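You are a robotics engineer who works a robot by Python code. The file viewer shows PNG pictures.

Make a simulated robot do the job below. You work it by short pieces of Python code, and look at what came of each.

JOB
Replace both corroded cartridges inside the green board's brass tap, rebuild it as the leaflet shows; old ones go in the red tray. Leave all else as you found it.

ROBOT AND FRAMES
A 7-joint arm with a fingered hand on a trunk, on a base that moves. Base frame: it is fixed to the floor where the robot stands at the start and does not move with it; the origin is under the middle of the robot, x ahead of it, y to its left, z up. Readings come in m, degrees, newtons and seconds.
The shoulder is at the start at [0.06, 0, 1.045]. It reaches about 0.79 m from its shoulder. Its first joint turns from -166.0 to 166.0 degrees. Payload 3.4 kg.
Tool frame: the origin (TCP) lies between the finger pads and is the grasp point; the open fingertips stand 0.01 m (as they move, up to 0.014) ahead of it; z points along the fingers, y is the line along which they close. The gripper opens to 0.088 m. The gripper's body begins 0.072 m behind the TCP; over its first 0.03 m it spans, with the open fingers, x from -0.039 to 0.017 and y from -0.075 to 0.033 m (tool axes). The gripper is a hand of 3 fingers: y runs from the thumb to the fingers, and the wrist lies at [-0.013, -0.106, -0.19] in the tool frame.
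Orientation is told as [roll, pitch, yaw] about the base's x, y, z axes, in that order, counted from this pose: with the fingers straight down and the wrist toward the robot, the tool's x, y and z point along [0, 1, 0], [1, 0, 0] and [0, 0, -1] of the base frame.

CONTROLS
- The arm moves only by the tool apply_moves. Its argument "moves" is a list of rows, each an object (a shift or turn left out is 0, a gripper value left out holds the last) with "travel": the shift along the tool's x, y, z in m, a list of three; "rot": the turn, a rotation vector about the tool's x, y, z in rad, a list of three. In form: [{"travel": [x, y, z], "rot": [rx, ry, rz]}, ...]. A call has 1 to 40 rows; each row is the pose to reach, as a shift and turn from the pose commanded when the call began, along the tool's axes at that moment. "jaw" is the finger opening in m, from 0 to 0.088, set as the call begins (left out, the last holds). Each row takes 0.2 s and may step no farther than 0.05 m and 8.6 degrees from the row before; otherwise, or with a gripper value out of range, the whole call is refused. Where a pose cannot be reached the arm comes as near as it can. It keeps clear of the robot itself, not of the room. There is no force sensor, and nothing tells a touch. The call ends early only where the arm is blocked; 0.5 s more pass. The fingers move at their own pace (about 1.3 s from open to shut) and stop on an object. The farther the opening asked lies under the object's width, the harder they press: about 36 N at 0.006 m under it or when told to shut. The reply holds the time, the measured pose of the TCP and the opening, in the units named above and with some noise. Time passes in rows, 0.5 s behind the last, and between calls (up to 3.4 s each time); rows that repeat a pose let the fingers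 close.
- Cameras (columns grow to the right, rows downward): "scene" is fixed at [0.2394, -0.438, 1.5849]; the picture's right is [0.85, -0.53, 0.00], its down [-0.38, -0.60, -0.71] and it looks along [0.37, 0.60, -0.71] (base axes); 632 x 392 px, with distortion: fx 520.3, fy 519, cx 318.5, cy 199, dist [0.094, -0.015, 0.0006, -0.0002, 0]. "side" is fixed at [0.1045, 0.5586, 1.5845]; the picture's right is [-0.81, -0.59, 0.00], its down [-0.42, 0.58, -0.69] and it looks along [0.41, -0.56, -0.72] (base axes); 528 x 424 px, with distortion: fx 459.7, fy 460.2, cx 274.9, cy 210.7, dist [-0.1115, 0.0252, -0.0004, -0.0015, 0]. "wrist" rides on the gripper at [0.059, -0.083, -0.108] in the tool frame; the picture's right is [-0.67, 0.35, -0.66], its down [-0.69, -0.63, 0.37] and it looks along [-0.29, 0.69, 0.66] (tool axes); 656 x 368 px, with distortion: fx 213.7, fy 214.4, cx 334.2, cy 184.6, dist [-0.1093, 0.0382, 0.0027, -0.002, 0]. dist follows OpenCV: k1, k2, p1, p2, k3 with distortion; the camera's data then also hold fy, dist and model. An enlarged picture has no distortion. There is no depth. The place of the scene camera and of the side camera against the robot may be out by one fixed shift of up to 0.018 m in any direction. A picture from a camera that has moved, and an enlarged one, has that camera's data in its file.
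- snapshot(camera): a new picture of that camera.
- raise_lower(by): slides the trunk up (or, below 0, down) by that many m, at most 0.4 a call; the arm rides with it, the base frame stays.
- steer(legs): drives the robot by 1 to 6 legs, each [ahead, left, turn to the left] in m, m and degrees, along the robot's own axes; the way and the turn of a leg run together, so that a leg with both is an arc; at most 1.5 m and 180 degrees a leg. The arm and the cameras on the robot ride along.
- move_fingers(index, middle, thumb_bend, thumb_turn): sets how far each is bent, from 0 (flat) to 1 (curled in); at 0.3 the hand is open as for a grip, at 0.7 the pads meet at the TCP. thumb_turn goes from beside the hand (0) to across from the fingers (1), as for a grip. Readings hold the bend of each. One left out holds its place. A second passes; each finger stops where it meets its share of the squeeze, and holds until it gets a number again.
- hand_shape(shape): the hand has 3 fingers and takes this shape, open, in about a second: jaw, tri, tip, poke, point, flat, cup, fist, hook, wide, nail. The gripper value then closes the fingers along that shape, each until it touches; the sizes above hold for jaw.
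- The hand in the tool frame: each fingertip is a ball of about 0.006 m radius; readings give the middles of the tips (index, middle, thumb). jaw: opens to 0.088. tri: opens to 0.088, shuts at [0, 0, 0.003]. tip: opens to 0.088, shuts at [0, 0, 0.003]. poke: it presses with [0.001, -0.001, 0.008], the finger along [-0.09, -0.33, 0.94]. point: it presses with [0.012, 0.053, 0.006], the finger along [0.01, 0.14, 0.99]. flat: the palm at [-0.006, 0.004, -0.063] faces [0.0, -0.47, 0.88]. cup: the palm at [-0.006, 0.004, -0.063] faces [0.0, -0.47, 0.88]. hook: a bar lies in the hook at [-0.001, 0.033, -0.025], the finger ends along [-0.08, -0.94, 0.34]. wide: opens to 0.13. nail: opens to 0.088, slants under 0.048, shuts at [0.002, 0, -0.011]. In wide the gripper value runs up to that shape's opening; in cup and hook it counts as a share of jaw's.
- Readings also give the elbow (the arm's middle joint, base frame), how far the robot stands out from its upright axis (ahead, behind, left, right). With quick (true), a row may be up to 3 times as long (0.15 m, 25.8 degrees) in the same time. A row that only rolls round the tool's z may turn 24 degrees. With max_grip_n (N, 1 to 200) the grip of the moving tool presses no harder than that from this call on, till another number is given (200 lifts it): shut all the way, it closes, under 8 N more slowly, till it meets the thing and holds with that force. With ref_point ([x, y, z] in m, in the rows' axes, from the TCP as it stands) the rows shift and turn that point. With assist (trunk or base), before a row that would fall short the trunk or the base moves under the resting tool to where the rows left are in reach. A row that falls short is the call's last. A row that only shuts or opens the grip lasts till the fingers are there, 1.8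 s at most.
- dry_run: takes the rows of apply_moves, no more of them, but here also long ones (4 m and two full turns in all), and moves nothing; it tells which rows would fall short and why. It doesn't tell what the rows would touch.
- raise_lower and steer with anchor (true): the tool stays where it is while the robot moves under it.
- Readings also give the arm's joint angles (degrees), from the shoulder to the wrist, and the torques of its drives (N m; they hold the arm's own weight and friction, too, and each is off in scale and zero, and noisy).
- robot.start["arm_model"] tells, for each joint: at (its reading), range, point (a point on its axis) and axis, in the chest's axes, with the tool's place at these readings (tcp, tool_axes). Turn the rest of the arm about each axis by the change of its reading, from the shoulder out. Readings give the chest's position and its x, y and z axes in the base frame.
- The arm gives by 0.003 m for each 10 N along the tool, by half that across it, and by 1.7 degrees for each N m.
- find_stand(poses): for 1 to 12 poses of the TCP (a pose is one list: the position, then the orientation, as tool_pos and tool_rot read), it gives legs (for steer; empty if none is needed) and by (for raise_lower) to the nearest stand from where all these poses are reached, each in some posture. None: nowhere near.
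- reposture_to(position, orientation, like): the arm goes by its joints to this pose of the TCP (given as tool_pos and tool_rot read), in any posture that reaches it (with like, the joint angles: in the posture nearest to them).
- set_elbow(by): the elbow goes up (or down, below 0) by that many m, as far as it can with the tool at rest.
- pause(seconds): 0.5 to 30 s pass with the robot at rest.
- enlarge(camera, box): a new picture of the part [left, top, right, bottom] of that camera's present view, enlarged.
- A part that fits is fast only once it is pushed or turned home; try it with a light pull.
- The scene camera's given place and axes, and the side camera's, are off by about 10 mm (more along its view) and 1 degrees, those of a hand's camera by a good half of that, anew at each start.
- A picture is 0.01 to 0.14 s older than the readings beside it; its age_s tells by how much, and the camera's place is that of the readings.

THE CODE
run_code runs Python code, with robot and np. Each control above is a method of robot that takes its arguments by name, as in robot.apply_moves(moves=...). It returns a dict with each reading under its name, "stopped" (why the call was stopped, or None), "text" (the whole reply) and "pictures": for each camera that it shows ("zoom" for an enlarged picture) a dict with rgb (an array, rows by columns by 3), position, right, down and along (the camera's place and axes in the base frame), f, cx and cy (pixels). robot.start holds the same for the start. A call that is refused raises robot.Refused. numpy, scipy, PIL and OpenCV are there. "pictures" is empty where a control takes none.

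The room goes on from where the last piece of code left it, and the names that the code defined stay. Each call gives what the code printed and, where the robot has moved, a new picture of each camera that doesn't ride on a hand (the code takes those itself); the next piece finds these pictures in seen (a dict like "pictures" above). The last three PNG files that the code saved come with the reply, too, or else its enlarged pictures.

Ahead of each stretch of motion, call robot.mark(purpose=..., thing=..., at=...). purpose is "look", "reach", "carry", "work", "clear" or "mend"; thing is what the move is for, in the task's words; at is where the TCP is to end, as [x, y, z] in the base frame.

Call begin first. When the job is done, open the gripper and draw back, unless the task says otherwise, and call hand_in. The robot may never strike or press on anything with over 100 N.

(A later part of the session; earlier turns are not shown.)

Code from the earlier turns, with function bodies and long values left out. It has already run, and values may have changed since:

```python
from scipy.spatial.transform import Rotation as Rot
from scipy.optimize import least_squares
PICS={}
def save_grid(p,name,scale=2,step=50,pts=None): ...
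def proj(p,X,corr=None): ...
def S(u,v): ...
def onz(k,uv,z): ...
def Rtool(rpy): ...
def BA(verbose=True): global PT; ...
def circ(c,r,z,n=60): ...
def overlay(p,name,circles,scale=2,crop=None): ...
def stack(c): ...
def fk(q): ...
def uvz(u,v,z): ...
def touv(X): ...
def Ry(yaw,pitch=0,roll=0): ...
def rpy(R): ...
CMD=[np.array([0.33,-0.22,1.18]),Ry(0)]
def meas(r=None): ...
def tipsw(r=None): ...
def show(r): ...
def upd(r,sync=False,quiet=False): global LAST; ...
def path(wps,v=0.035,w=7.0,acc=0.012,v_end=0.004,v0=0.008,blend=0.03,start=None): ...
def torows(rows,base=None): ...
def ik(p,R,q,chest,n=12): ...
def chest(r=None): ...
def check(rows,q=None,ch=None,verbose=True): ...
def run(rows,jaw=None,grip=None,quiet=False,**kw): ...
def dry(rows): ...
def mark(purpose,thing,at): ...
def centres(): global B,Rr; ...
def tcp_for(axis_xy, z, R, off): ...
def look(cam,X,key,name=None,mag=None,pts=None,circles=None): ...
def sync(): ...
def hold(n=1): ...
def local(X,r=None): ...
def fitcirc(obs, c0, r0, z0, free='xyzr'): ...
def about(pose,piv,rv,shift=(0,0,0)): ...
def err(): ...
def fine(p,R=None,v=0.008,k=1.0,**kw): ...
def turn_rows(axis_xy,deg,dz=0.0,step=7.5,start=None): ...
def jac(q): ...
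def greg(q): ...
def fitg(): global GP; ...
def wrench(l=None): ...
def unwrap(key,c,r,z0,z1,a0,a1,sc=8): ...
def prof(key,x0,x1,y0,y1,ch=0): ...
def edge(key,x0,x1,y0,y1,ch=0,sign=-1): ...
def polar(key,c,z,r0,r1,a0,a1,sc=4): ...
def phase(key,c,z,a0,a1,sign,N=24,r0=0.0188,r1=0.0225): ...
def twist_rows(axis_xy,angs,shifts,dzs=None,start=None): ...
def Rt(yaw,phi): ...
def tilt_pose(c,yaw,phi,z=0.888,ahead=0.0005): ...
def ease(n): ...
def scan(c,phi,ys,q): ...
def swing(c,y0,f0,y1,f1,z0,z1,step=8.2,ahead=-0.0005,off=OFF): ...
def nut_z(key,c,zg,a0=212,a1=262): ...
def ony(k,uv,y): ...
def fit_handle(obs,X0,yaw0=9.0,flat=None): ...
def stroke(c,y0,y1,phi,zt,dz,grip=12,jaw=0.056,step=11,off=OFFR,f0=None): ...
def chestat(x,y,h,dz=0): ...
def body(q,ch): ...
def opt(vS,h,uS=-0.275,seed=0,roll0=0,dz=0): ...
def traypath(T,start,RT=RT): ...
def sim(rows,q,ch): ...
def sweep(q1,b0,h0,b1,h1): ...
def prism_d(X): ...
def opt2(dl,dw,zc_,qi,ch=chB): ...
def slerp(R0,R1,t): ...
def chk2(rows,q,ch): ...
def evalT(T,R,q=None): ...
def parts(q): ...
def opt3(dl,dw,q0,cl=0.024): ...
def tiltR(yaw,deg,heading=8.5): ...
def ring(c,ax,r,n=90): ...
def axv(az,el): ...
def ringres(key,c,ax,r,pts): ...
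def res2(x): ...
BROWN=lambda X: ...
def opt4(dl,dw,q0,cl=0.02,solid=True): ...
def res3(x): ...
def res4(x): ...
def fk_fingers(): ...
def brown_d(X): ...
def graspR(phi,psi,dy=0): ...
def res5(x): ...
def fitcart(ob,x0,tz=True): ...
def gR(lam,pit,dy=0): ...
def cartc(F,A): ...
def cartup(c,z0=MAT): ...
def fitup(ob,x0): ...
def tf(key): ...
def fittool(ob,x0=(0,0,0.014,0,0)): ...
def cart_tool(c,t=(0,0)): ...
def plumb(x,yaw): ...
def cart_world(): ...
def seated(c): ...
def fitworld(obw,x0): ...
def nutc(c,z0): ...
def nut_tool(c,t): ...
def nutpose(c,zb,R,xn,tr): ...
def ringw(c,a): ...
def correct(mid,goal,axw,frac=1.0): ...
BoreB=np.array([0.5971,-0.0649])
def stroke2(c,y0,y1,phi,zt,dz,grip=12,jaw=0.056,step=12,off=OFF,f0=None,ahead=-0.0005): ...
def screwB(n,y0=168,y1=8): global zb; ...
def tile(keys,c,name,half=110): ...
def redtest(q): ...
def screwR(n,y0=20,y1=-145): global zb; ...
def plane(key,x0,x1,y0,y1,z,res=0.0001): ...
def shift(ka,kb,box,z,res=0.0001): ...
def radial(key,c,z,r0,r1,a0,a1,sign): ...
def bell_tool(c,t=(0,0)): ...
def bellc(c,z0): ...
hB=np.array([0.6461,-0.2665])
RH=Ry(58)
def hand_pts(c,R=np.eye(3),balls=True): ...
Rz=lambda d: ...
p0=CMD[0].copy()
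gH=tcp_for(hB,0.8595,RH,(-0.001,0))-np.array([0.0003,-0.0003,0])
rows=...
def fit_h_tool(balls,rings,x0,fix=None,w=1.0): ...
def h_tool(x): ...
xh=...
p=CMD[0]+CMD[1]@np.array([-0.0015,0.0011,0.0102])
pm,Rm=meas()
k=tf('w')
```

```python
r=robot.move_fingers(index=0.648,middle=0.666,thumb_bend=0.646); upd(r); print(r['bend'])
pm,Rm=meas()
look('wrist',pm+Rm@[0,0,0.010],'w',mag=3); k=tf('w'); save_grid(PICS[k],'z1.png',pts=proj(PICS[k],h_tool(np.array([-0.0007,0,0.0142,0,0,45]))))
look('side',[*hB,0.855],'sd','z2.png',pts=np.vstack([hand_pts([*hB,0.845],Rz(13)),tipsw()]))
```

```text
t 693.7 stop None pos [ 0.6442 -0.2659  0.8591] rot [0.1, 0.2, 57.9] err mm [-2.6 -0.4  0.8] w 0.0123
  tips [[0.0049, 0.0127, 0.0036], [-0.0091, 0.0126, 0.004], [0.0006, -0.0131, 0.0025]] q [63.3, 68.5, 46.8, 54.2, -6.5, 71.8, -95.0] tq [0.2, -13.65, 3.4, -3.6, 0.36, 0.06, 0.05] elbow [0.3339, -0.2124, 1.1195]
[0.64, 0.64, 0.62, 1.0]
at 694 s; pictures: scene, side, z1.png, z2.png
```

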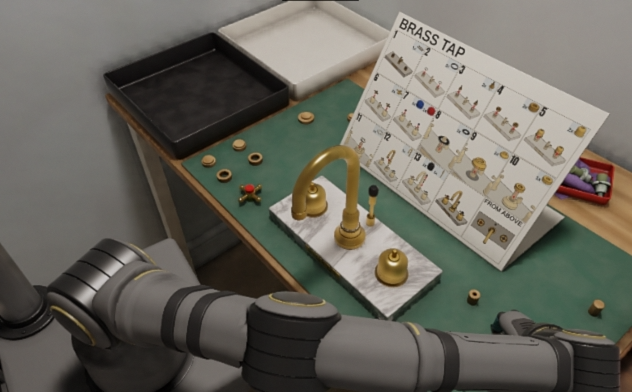

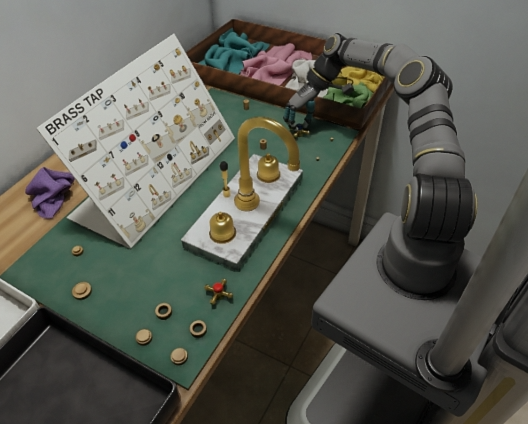

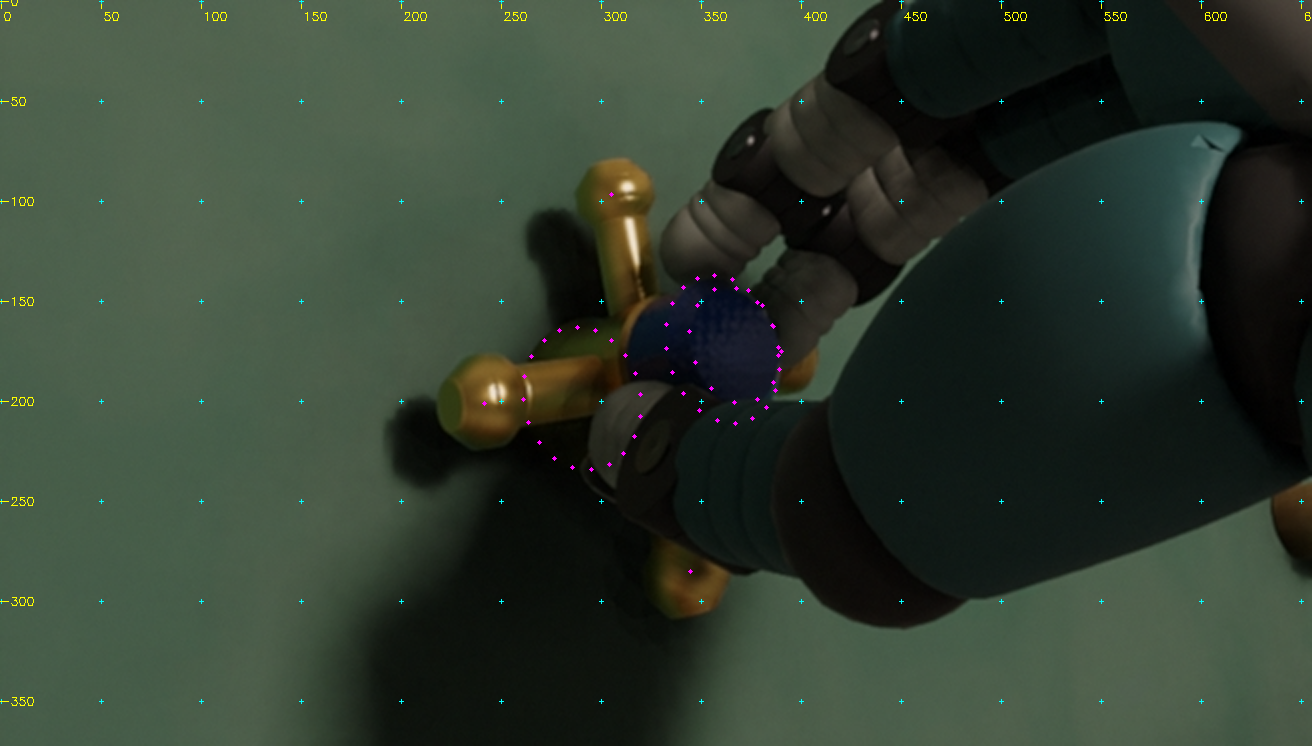

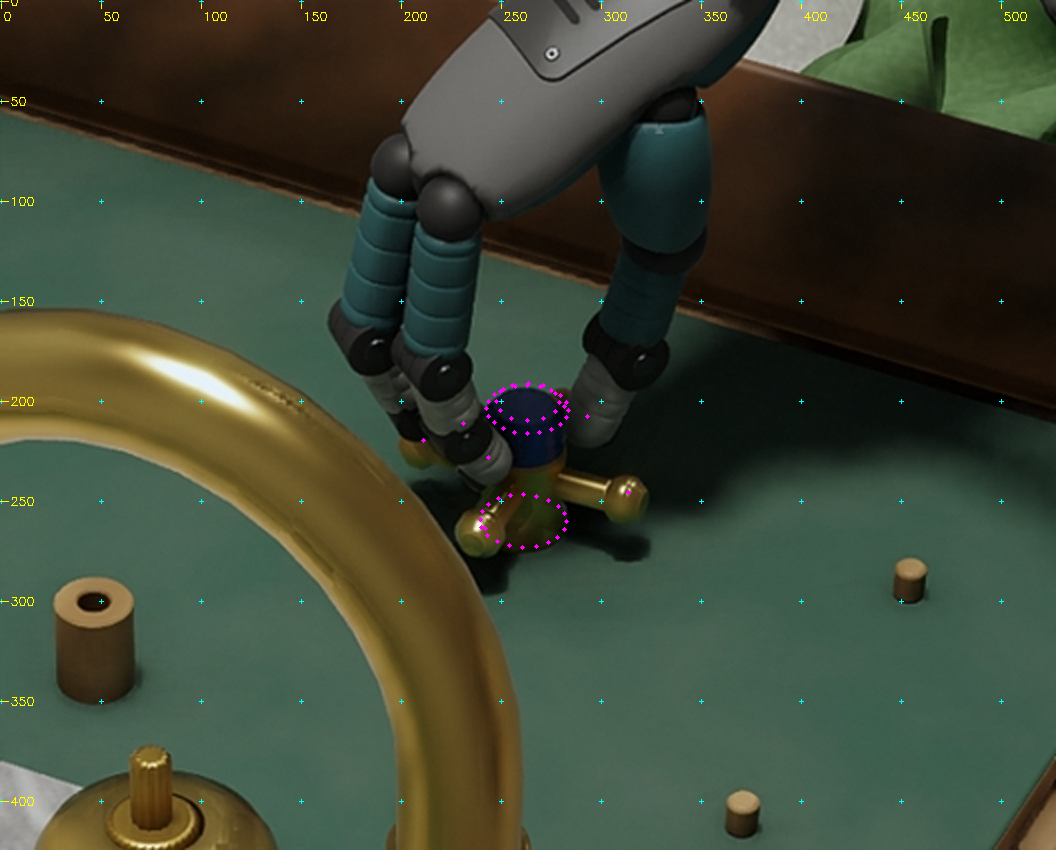

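```python
mark('carry','blue cross handle',[*BoreB,0.935])
r=run(path([(CMD[0]+[0,0,0.012],CMD[1])],v=0.006,v0=0.003,v_end=0.004))
pm,Rm=meas()
look('wrist',pm+Rm@[0,0,0.010],'w',mag=3); k=tf('w'); save_grid(PICS[k],'z1.png',pts=proj(PICS[k],h_tool(np.array([-0.0007,0,0.0142,0,0,45]))))
look('side',[*hB,0.865],'sd','z2.png',pts=np.vstack([hand_pts([*hB,0.857],Rz(13)),tipsw()]))
```

```text
t 694.9 stop None pos [ 0.6454 -0.2666  0.8696] rot [0.0, 0.2, 57.9] err mm [-1.4 -1.1 -0.7] w 0.0114
  tips [[0.0049, 0.0127, 0.0036], [-0.0091, 0.0112, 0.0031], [0.0017, -0.0133, 0.0026]] q [63.2, 67.5, 47.0, 53.5, -6.2, 73.1, -94.5] tq [-0.26, -14.26, 3.65, -3.99, 0.46, 0.14, 0.08] elbow [0.3347, -0.2095, 1.1237]
at 695 s; pictures: scene, side, z1.png, z2.png
```

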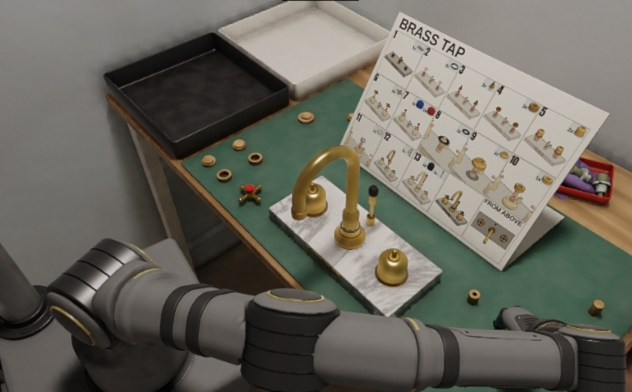

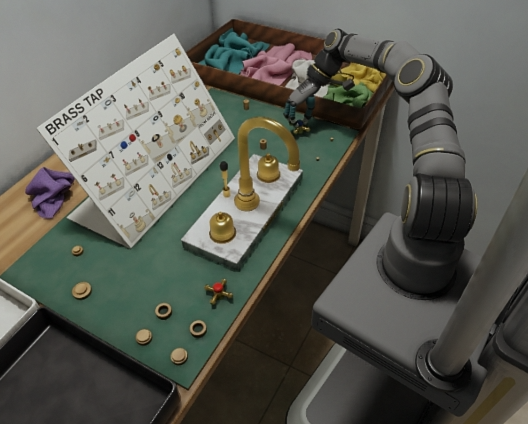

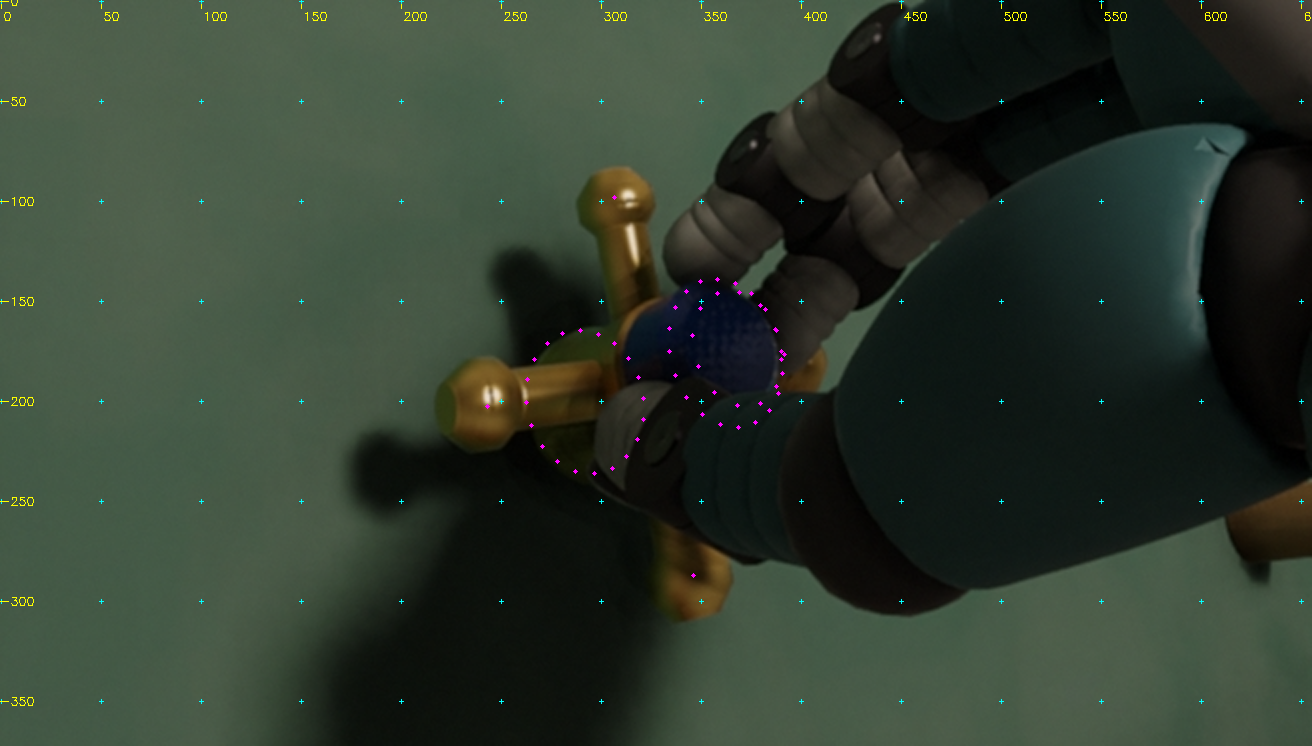

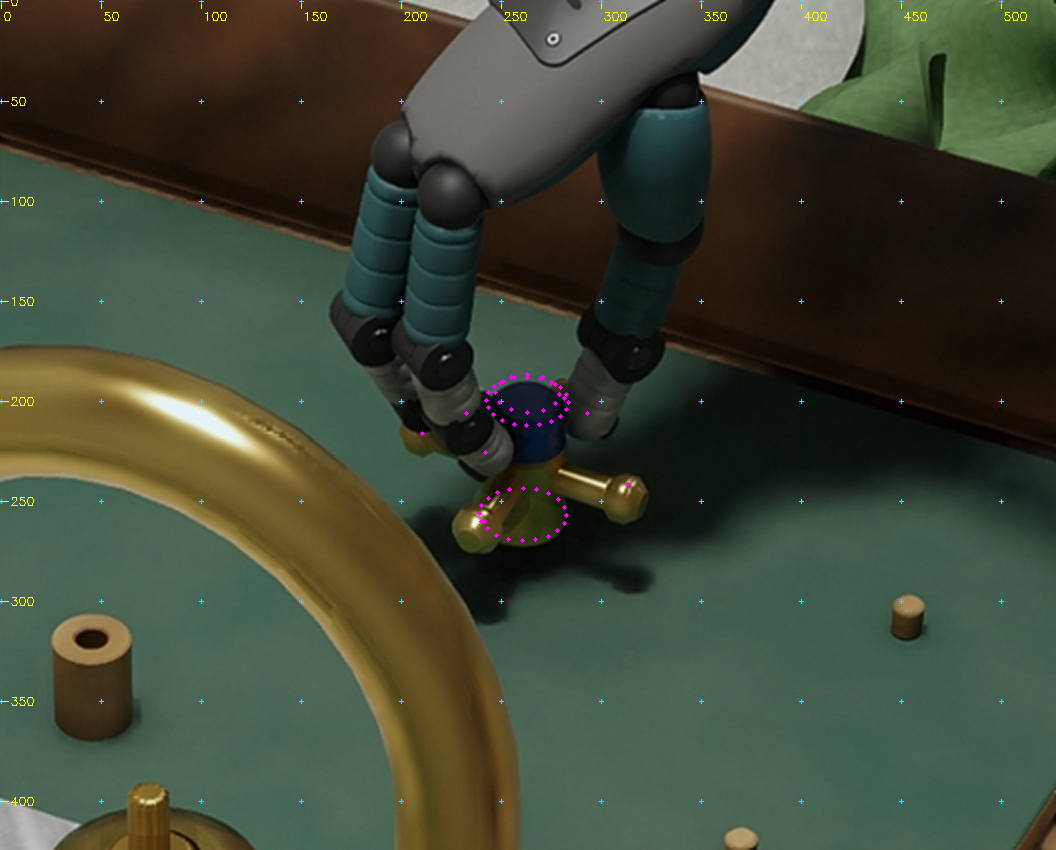

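```python
xh=fit_h_tool([('w',0,(616,203)),('w',3,(481,404)),('w',2,(690,582)),('w',1,(794,366))],[('w',-0.0155,0.009,[(710,281),(745,292),(770,325),(778,365)]),('w',-0.0075,0.009,[(624,350),(636,318),(660,299)]),('w',0.015,0.0097,[(535,365),(565,336),(540,440),(575,474)])],[-0.001,0,0.0145,0,0,45])
def hplumb(xh,yaw):
    a=np.array([xh[3],xh[4],1.]); a/=np.linalg.norm(a); ax=np.cross(a,[0,0,1.]); s=np.linalg.norm(ax)
    return Ry(yaw)@Rot.from_rotvec(ax/max(s,1e-9)*np.arcsin(s)).as_matrix(), xh[:3]+0.015*a
Ri,hb=hplumb(xh,9+(xh[5]))
u=h_tool(xh)[-4:]; u=(u[0]-u[1])@Ri.T; print('arms yaw',np.degrees(np.arctan2(u[1],u[0]))%90, rpy(Ri))
tr=np.array([0.0,0.0,0.0005])
T=lambda c,z: np.r_[c,z]-tr-Ri@hb
wps=[(CMD[0]+[-0.004,0.012,0.06],slerp(CMD[1],Ri,0.4) if False else CMD[1]),(T(BoreB+[0.012,-0.05],0.945),Ri),(T(BoreB,0.945),Ri),(T(BoreB,0.9255),Ri)]
rows=path(wps,v=0.026,blend=0.025,v0=0.005,acc=0.007); check(rows); print(np.round([p+R@hb for p,R in rows],4))
mark('carry','blue cross handle',rows[-1][0])
r=run(rows)
pm,Rm=meas()
look('wrist',pm+Rm@[0,0,0.02],'w',mag=3); k=tf('w'); save_grid(PICS[k],'z1.png',pts=proj(PICS[k],h_tool(xh)))
hp=np.vstack([hand_pts([*BoreB,0.9405],Rz(9)),circ(BoreB,0.0035,0.9203,10)])
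look('side',[*BoreB,0.93],'sd','z2.png',pts=hp)
look('scene',[*BoreB,0.93],'sc','z3.png',pts=hp)
```

```text
tool: middle [-0.0007 -0.0006  0.0139] tilt [-2.9  1.3] arms 47.5 rms 1.5 cap mid [-0.0001 -0.0009  0.0024] bottom [-0.0015 -0.0003  0.0289]
arms yaw 9.03156889025783 [ 2.8671  1.2614 56.516 ]
rows 14 clear {'spout': (0.045, 12, 1), 'leaf': (0.129, 0, 1), 'knob': (0.051, 13, 1)} ikerr 0.0002 q [ 75.  32.  63. 104.   8.  52. -78.] elbow [ 0.2687 -0.1399  1.2565]
[[ 0.6474 -0.2649  0.8496]
 [ 0.6464 -0.2619  0.8644]
 [ 0.6447 -0.2565  0.8856]
 [ 0.6401 -0.2392  0.9036]
 [ 0.6343 -0.2161  0.9132]
 [ 0.6284 -0.1922  0.9206]
 [ 0.6224 -0.1682  0.928 ]
 [ 0.6164 -0.1442  0.9354]
 [ 0.6105 -0.1202  0.9417]
 [ 0.6052 -0.0986  0.9443]
 [ 0.6009 -0.0808  0.9441]
 [ 0.5978 -0.0677  0.9401]
 [ 0.5971 -0.0649  0.931 ]
 [ 0.5971 -0.0649  0.925 ]]
t 698.2 stop None pos [ 0.5967 -0.0649  0.9536] rot [2.9, 1.4, 56.6] err mm [-0.9 -0.8 -0.3] w 0.0114
  tips [[0.0049, 0.0127, 0.0036], [-0.0091, 0.0112, 0.0031], [0.0017, -0.0133, 0.0026]] q [75.6, 32.9, 63.5, 103.9, 7.4, 52.4, -77.8] tq [0.32, -6.82, 2.94, -3.99, 0.34, -0.13, -0.01] elbow [0.2697, -0.1397, 1.2565]
at 698 s; pictures: scene, side, z1.png, z2.png, z3.png
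```

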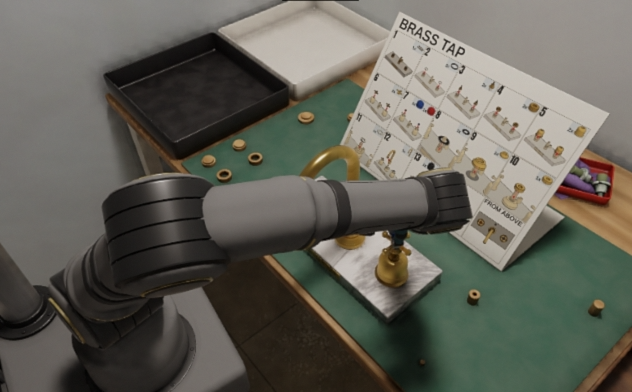

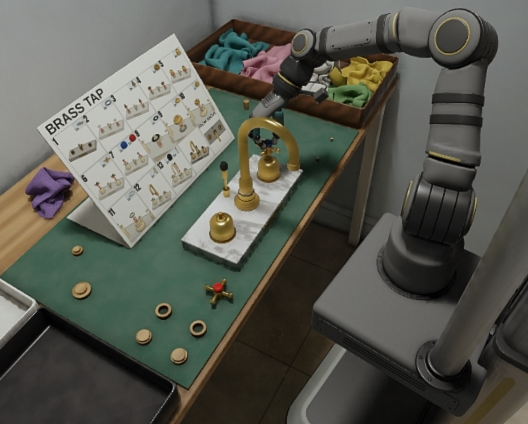

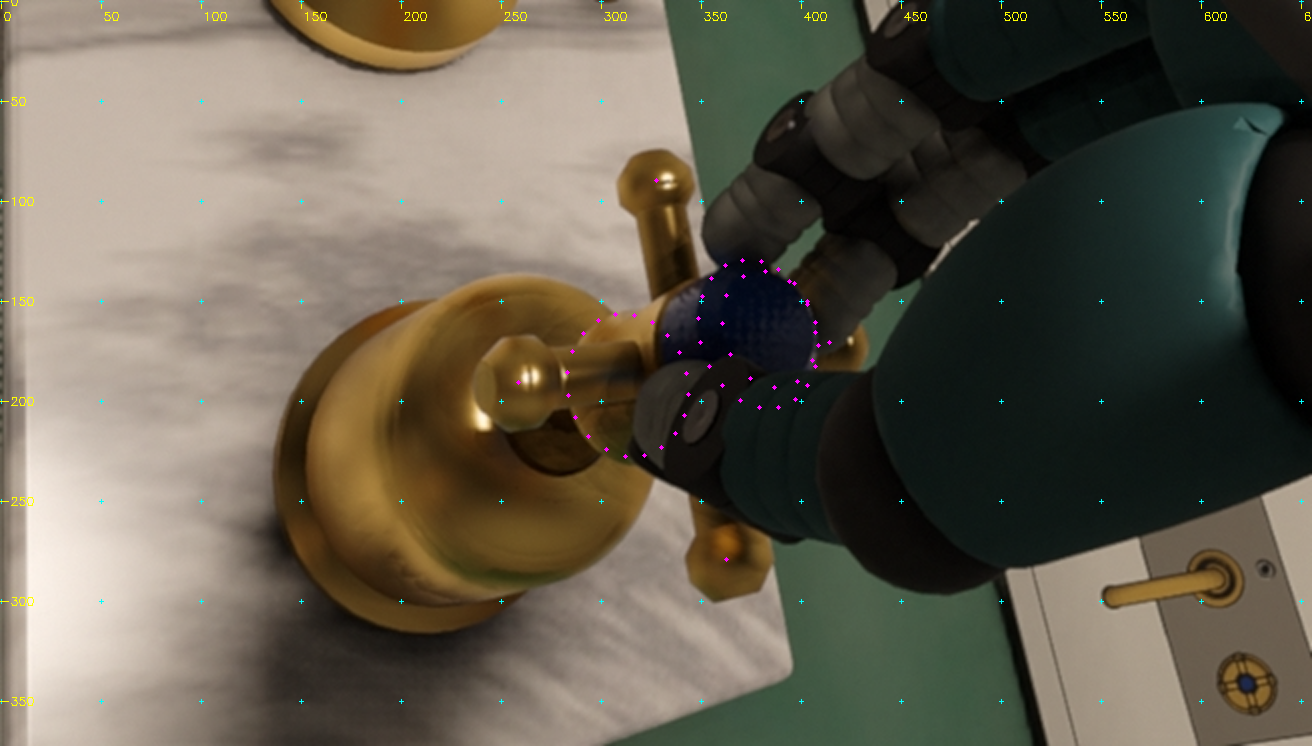

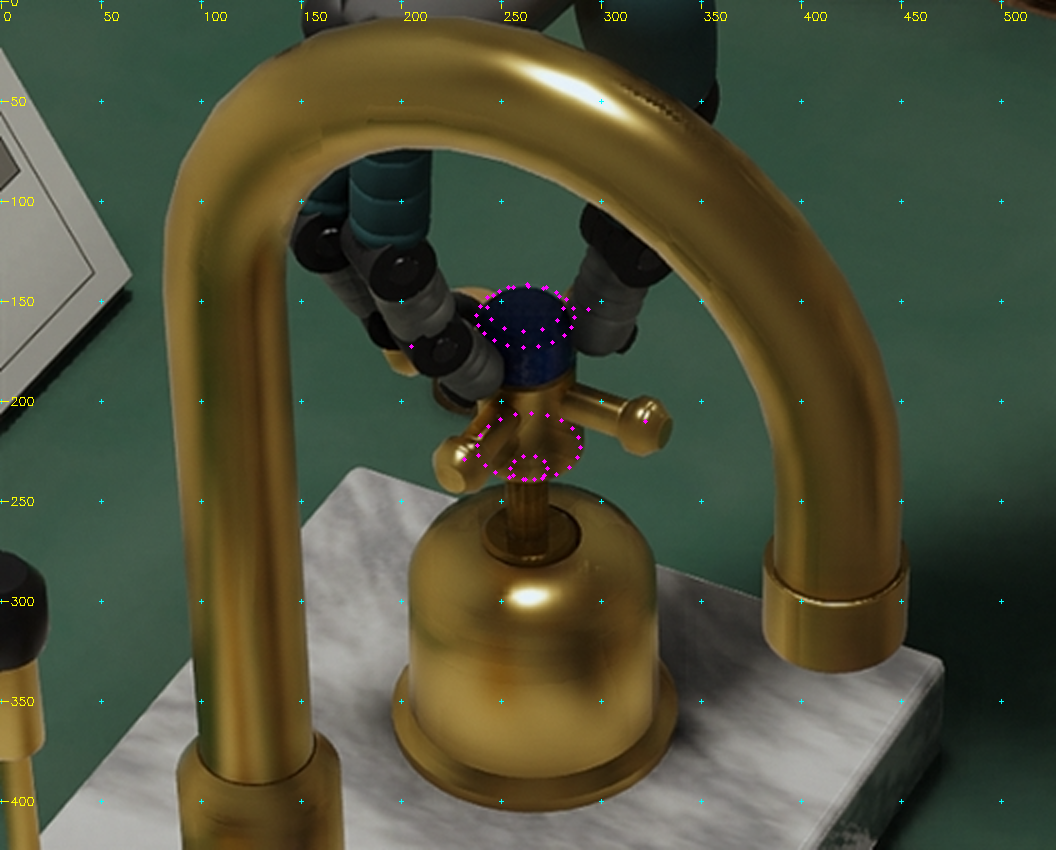

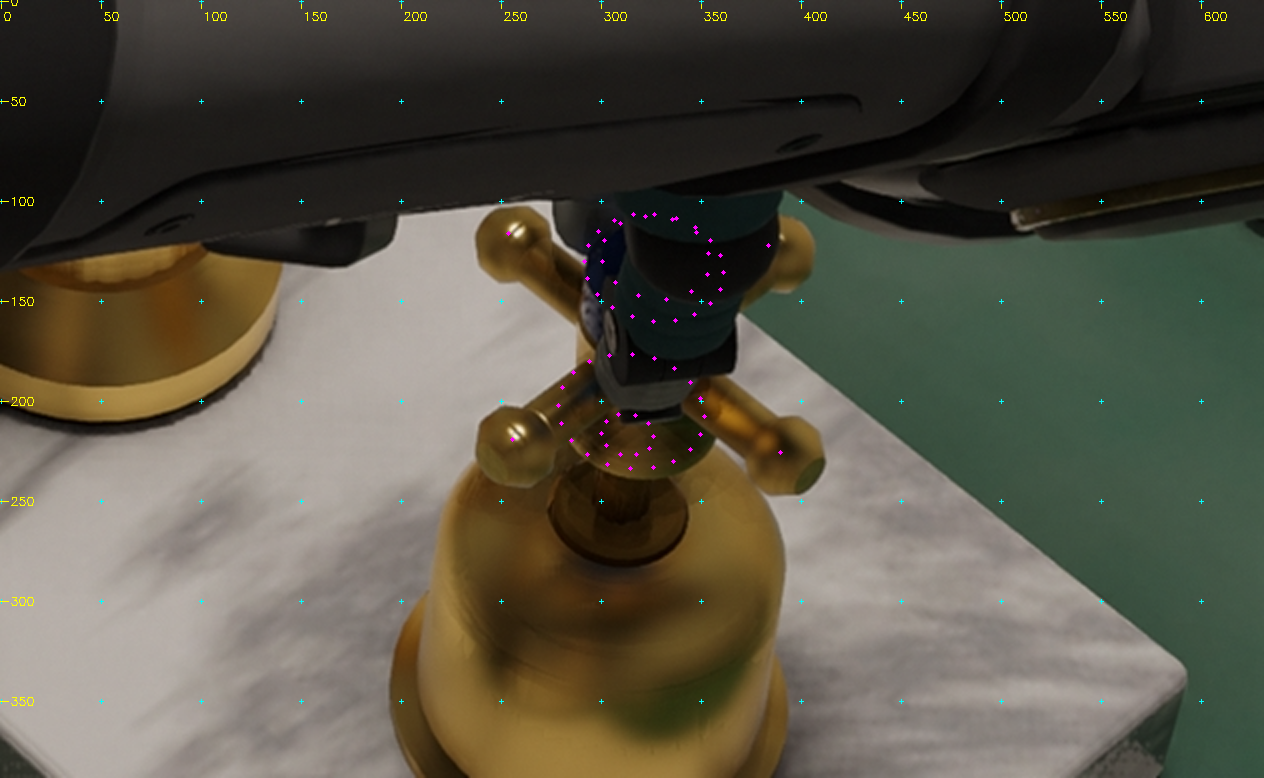

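```python
def fit_h_world(balls,rings,x0,fix=None):
    def frame(x):
        a=np.array([x[3],x[4],-1.]); a/=np.linalg.norm(a); e1=np.cross([0,1,0],-a); e1/=np.linalg.norm(e1); return a,e1,np.cross(-a,e1)
    def res(x):
        a,e1,e2=frame(x); out=[]
        for k,qd,uv in balls:
            t=np.radians(x[5]+90*qd); X=x[:3]+0.0245*(np.cos(t)*e1+np.sin(t)*e2); out+=list(proj(PICS[k],X)*2+1-np.array(uv))
        for k,s,r_,pts in rings: out+=ringres(k,x[:3]+s*a,a,r_,pts)
        if fix is not None: out+=[(x[i]-v)*s_ for i,(v,s_) in fix.items()]
        return out
    so=least_squares(res,x0,x_scale=[1e-3]*3+[0.03]*2+[1]); x=so.x; a,e1,e2=frame(x)
    print('world: middle',np.round(x[:3],4),'down axis',np.round(np.degrees(x[3:5]),1),'arms',round(x[5],1),'rms',round(so.fun.std(),1),'bottom',np.round(x[:3]+0.015*a,4))
    t=np.radians(x[5]); u=np.cos(t)*e1+np.sin(t)*e2
    return x,a,hand_pts(x[:3],np.c_[u,np.cross(-a,u),-a])
xw,aw,hp=fit_h_world([('sc',1,(513,243)),('sc',2,(515,445)),('sc',3,(786,455)),('sc',0,(777,254)),('sd',2,(644,425)),('sd',1,(461,464))],
   [('sc',0.015,0.01,[(575,445),(600,470),(645,479),(690,466),(716,432)]),('sd',0.015,0.01,[(585,445),(535,481),(570,470)]),('sd',-0.0155,0.009,[(574,320)]),('sd',-0.0175,0.007,[(526,286)])],[*BoreB,0.94,0,0,9])
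save_grid(PICS['sc'],'z3.png',pts=proj(PICS['sc'],np.vstack([hp,circ(BoreB,0.0035,0.9033,12),circ(BoreB,0.0097,0.9035,24)])))
save_grid(PICS['sd'],'z2.png',pts=proj(PICS['sd'],np.vstack([hp,circ(BoreB,0.0035,0.9033,12),circ(BoreB,0.0097,0.9035,24)])))
print('stem top earlier',onz('hd',S(146,737),0.9203),onz('sb2',S(658,253),0.9203))
```

```text
world: middle [ 0.5975 -0.0656  0.9395] down axis [ 0.6 -2.6] arms 8.0 rms 1.1 bottom [ 0.5977 -0.0663  0.9246]
stem top earlier [ 0.5974 -0.0649  0.9203] [ 0.5977 -0.0646  0.9203]
at 698 s; pictures: z3.png, z2.png
```

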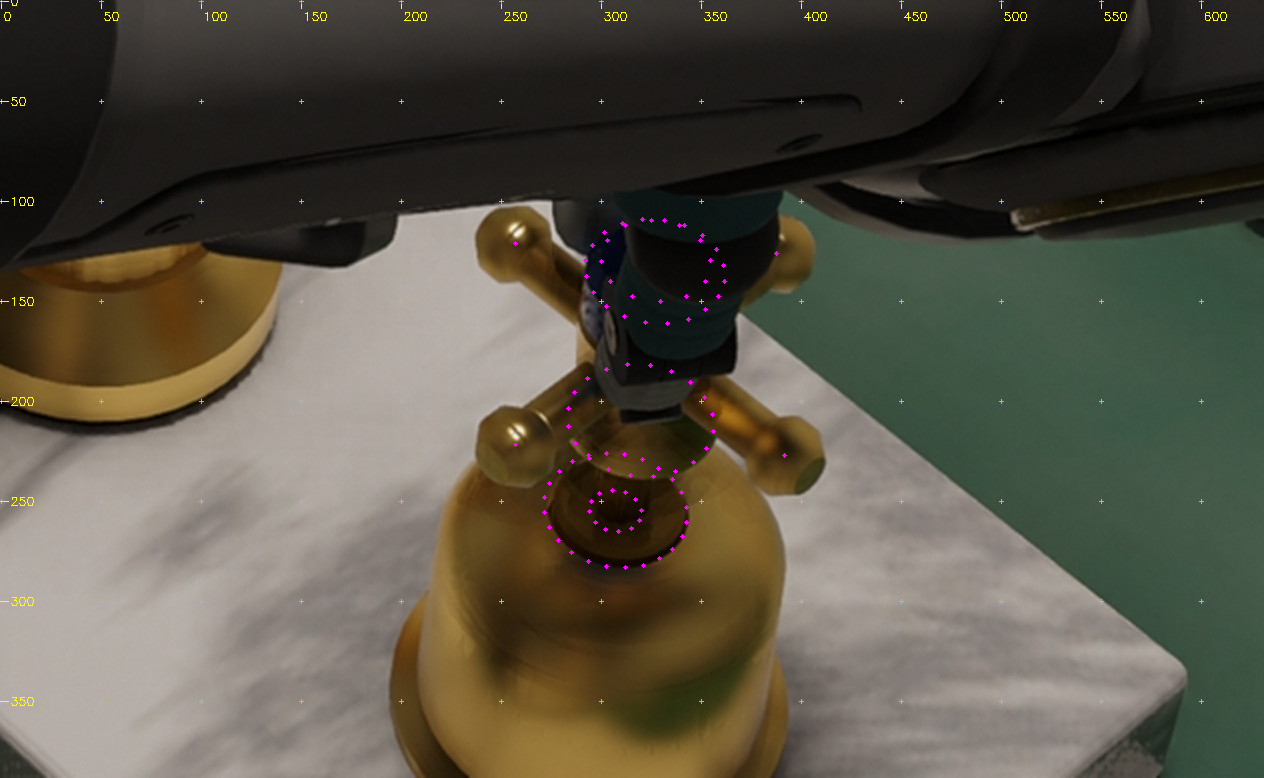

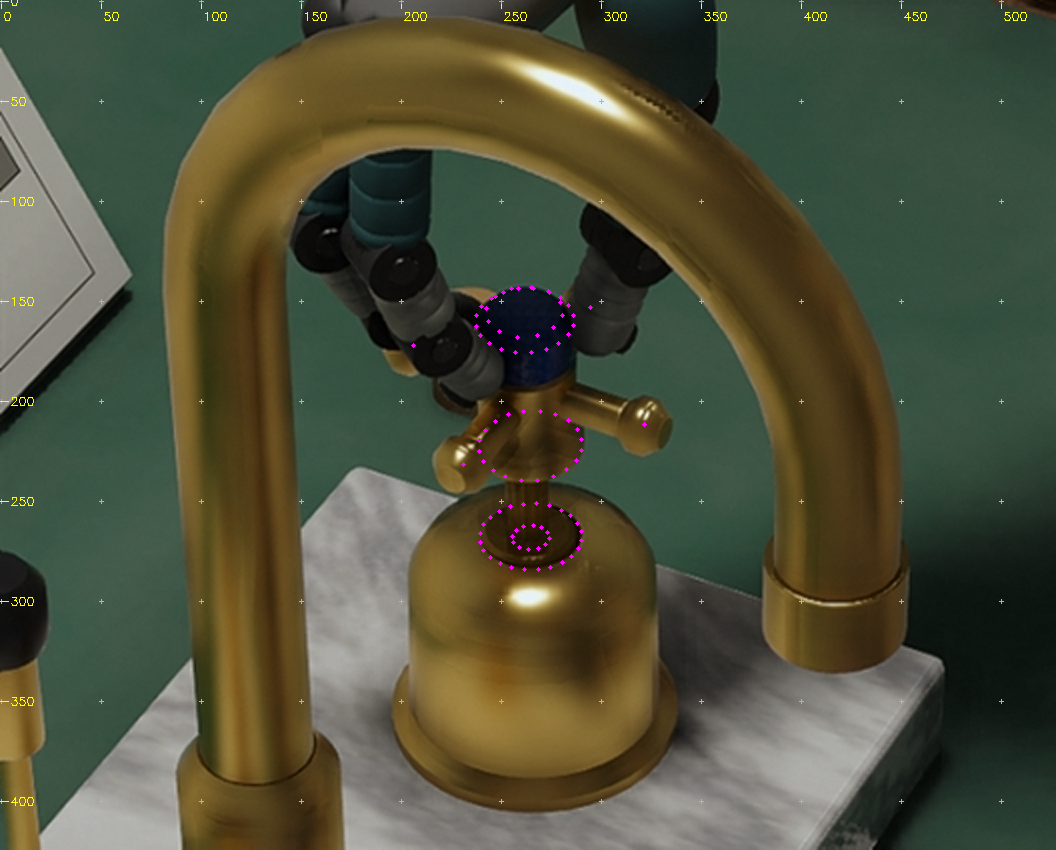

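```python
stB=np.array([0.5975,-0.0648])
pn,Rn=correct(xw[:3]+0.015*aw,np.r_[stB,0.9220],aw,0.9)
r=run(path([(pn,Rn)],v=0.002,w=1.2,v0=0.0015,v_end=0.001))
hp=np.vstack([hand_pts([*stB,0.9370],Rz(8))])
look('side',[*BoreB,0.93],'sd','z2.png',pts=hp)
look('scene',[*BoreB,0.93],'sc','z3.png',pts=hp)
```

```text
t 699.2 stop None pos [ 0.5979 -0.0636  0.9524] rot [4.5, -0.1, 56.7] err mm [0.2 0.3 1. ] w 0.0114
  tips [[0.0049, 0.0127, 0.0036], [-0.0091, 0.0112, 0.0031], [0.0017, -0.0133, 0.0026]] q [75.1, 34.9, 62.9, 102.8, 7.7, 53.5, -78.0] tq [-0.22, -7.17, 3.1, -4.61, 0.35, 0.05, 0.09] elbow [0.2729, -0.149, 1.2498]
at 699 s; pictures: scene, side, z2.png, z3.png
```

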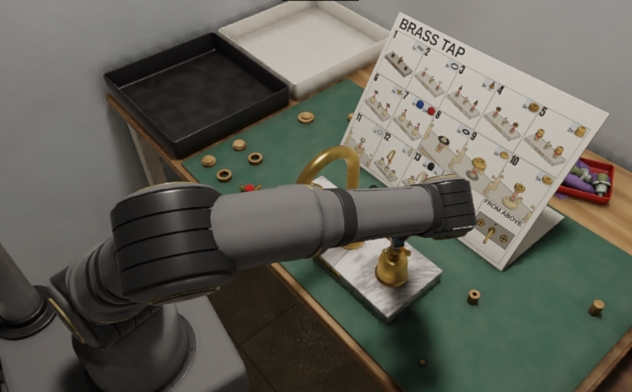

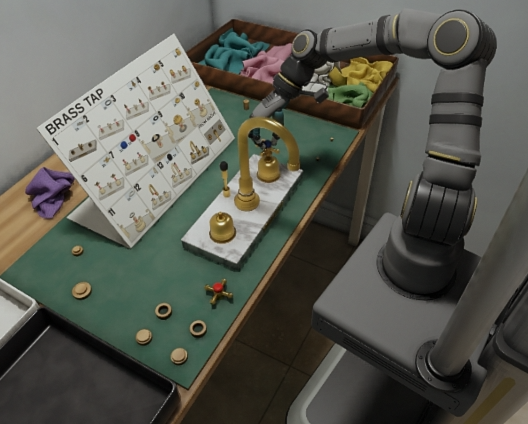

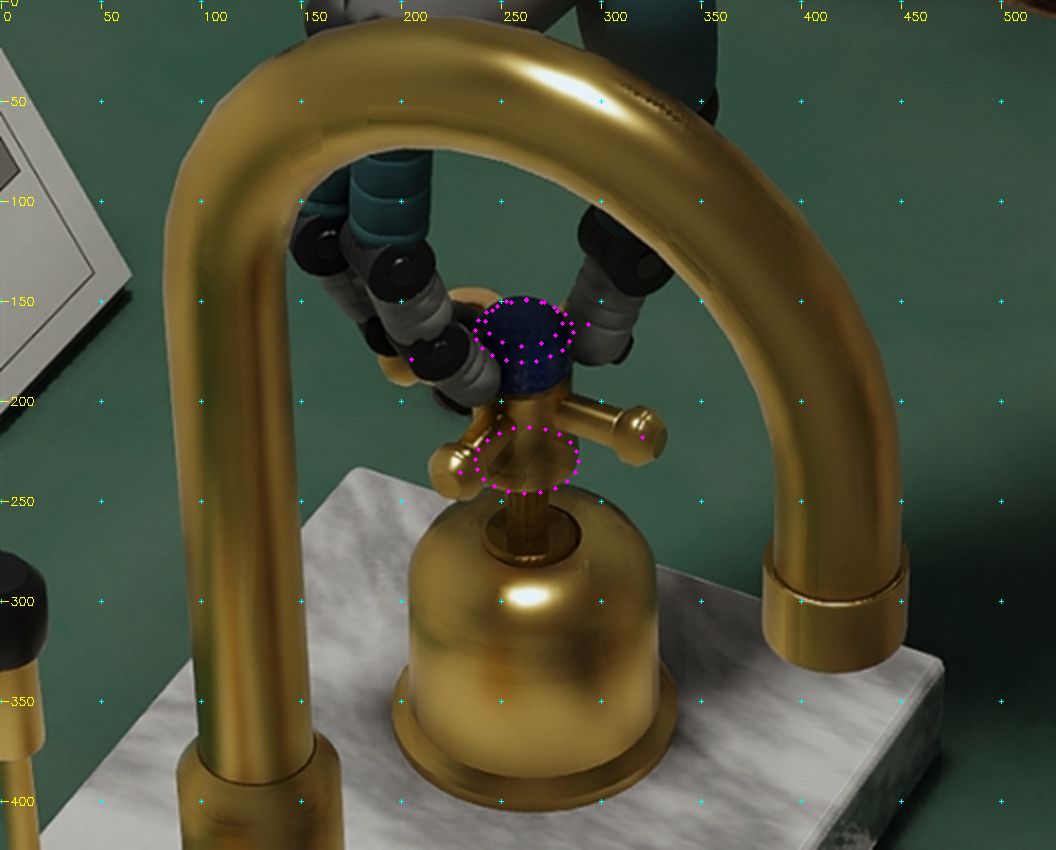

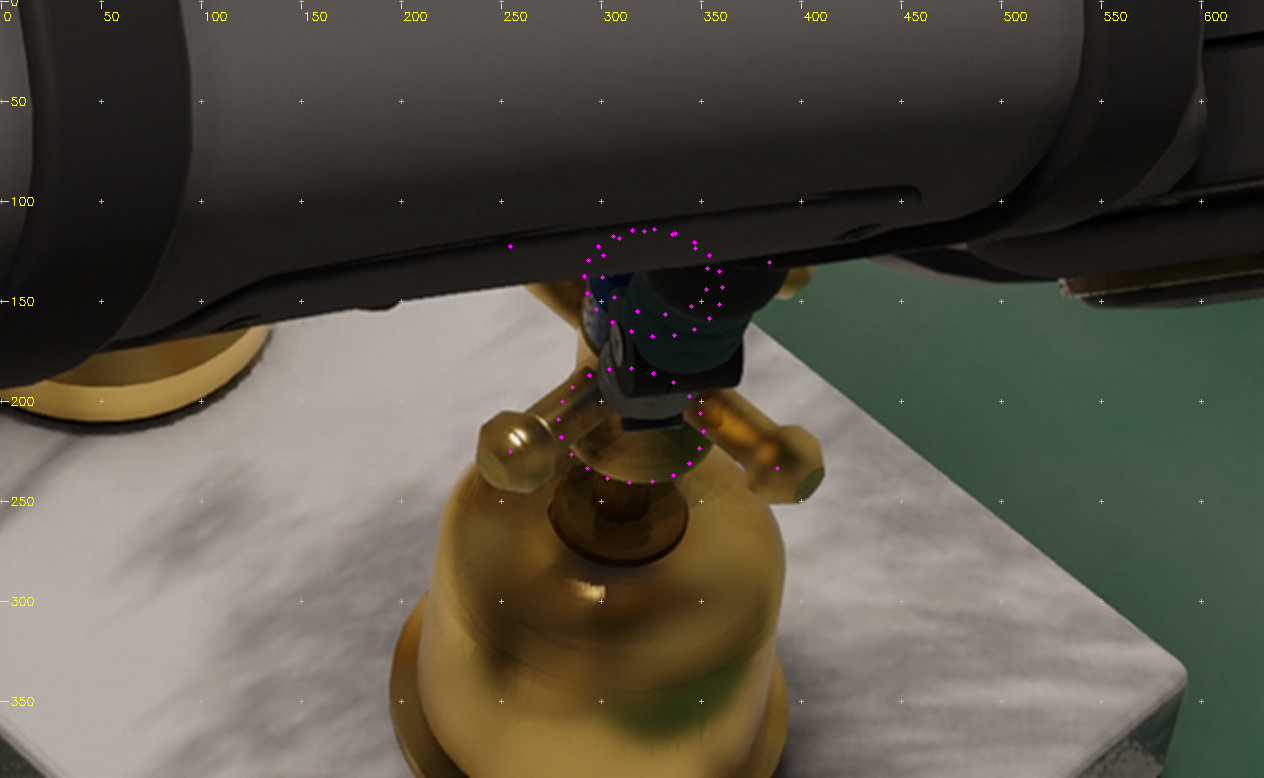

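```python
p1=CMD[0]+[-0.0008,0.0005,-0.0005]
r=run([(p1,CMD[1])]*2+path([(p1+[0,0,-0.0065],CMD[1])],v=0.002,v0=0.0012,v_end=0.0015,start=(p1,CMD[1]))); print(wrench())
hp=np.vstack([hand_pts([*stB,0.9303],Rz(8))])
look('side',[*BoreB,0.93],'sd','z2.png',pts=hp)
look('scene',[*BoreB,0.93],'sc','z3.png',pts=hp)
pm,Rm=meas(); look('wrist',pm+Rm@[0,0,0.02],'w',mag=3); k=tf('w'); save_grid(PICS[k],'z1.png',pts=proj(PICS[k],h_tool(xh)))
```

```text
t 700.9 stop None pos [ 0.5961 -0.0649  0.9446] rot [4.8, -0.1, 56.6] err mm [-0.8 -1.5  0.2] w 0.0114
  tips [[0.0049, 0.0127, 0.0036], [-0.0091, 0.0112, 0.0031], [0.0017, -0.0133, 0.0026]] q [75.1, 35.4, 62.6, 103.6, 7.5, 52.5, -78.4] tq [0.64, -8.26, 3.64, -3.99, 0.45, -0.09, 0.0] elbow [0.2717, -0.148, 1.2476]
[-2.68  0.58  2.02 -0.21 -0.46 -0.27]
at 701 s; pictures: scene, side, z2.png, z3.png, z1.png
```

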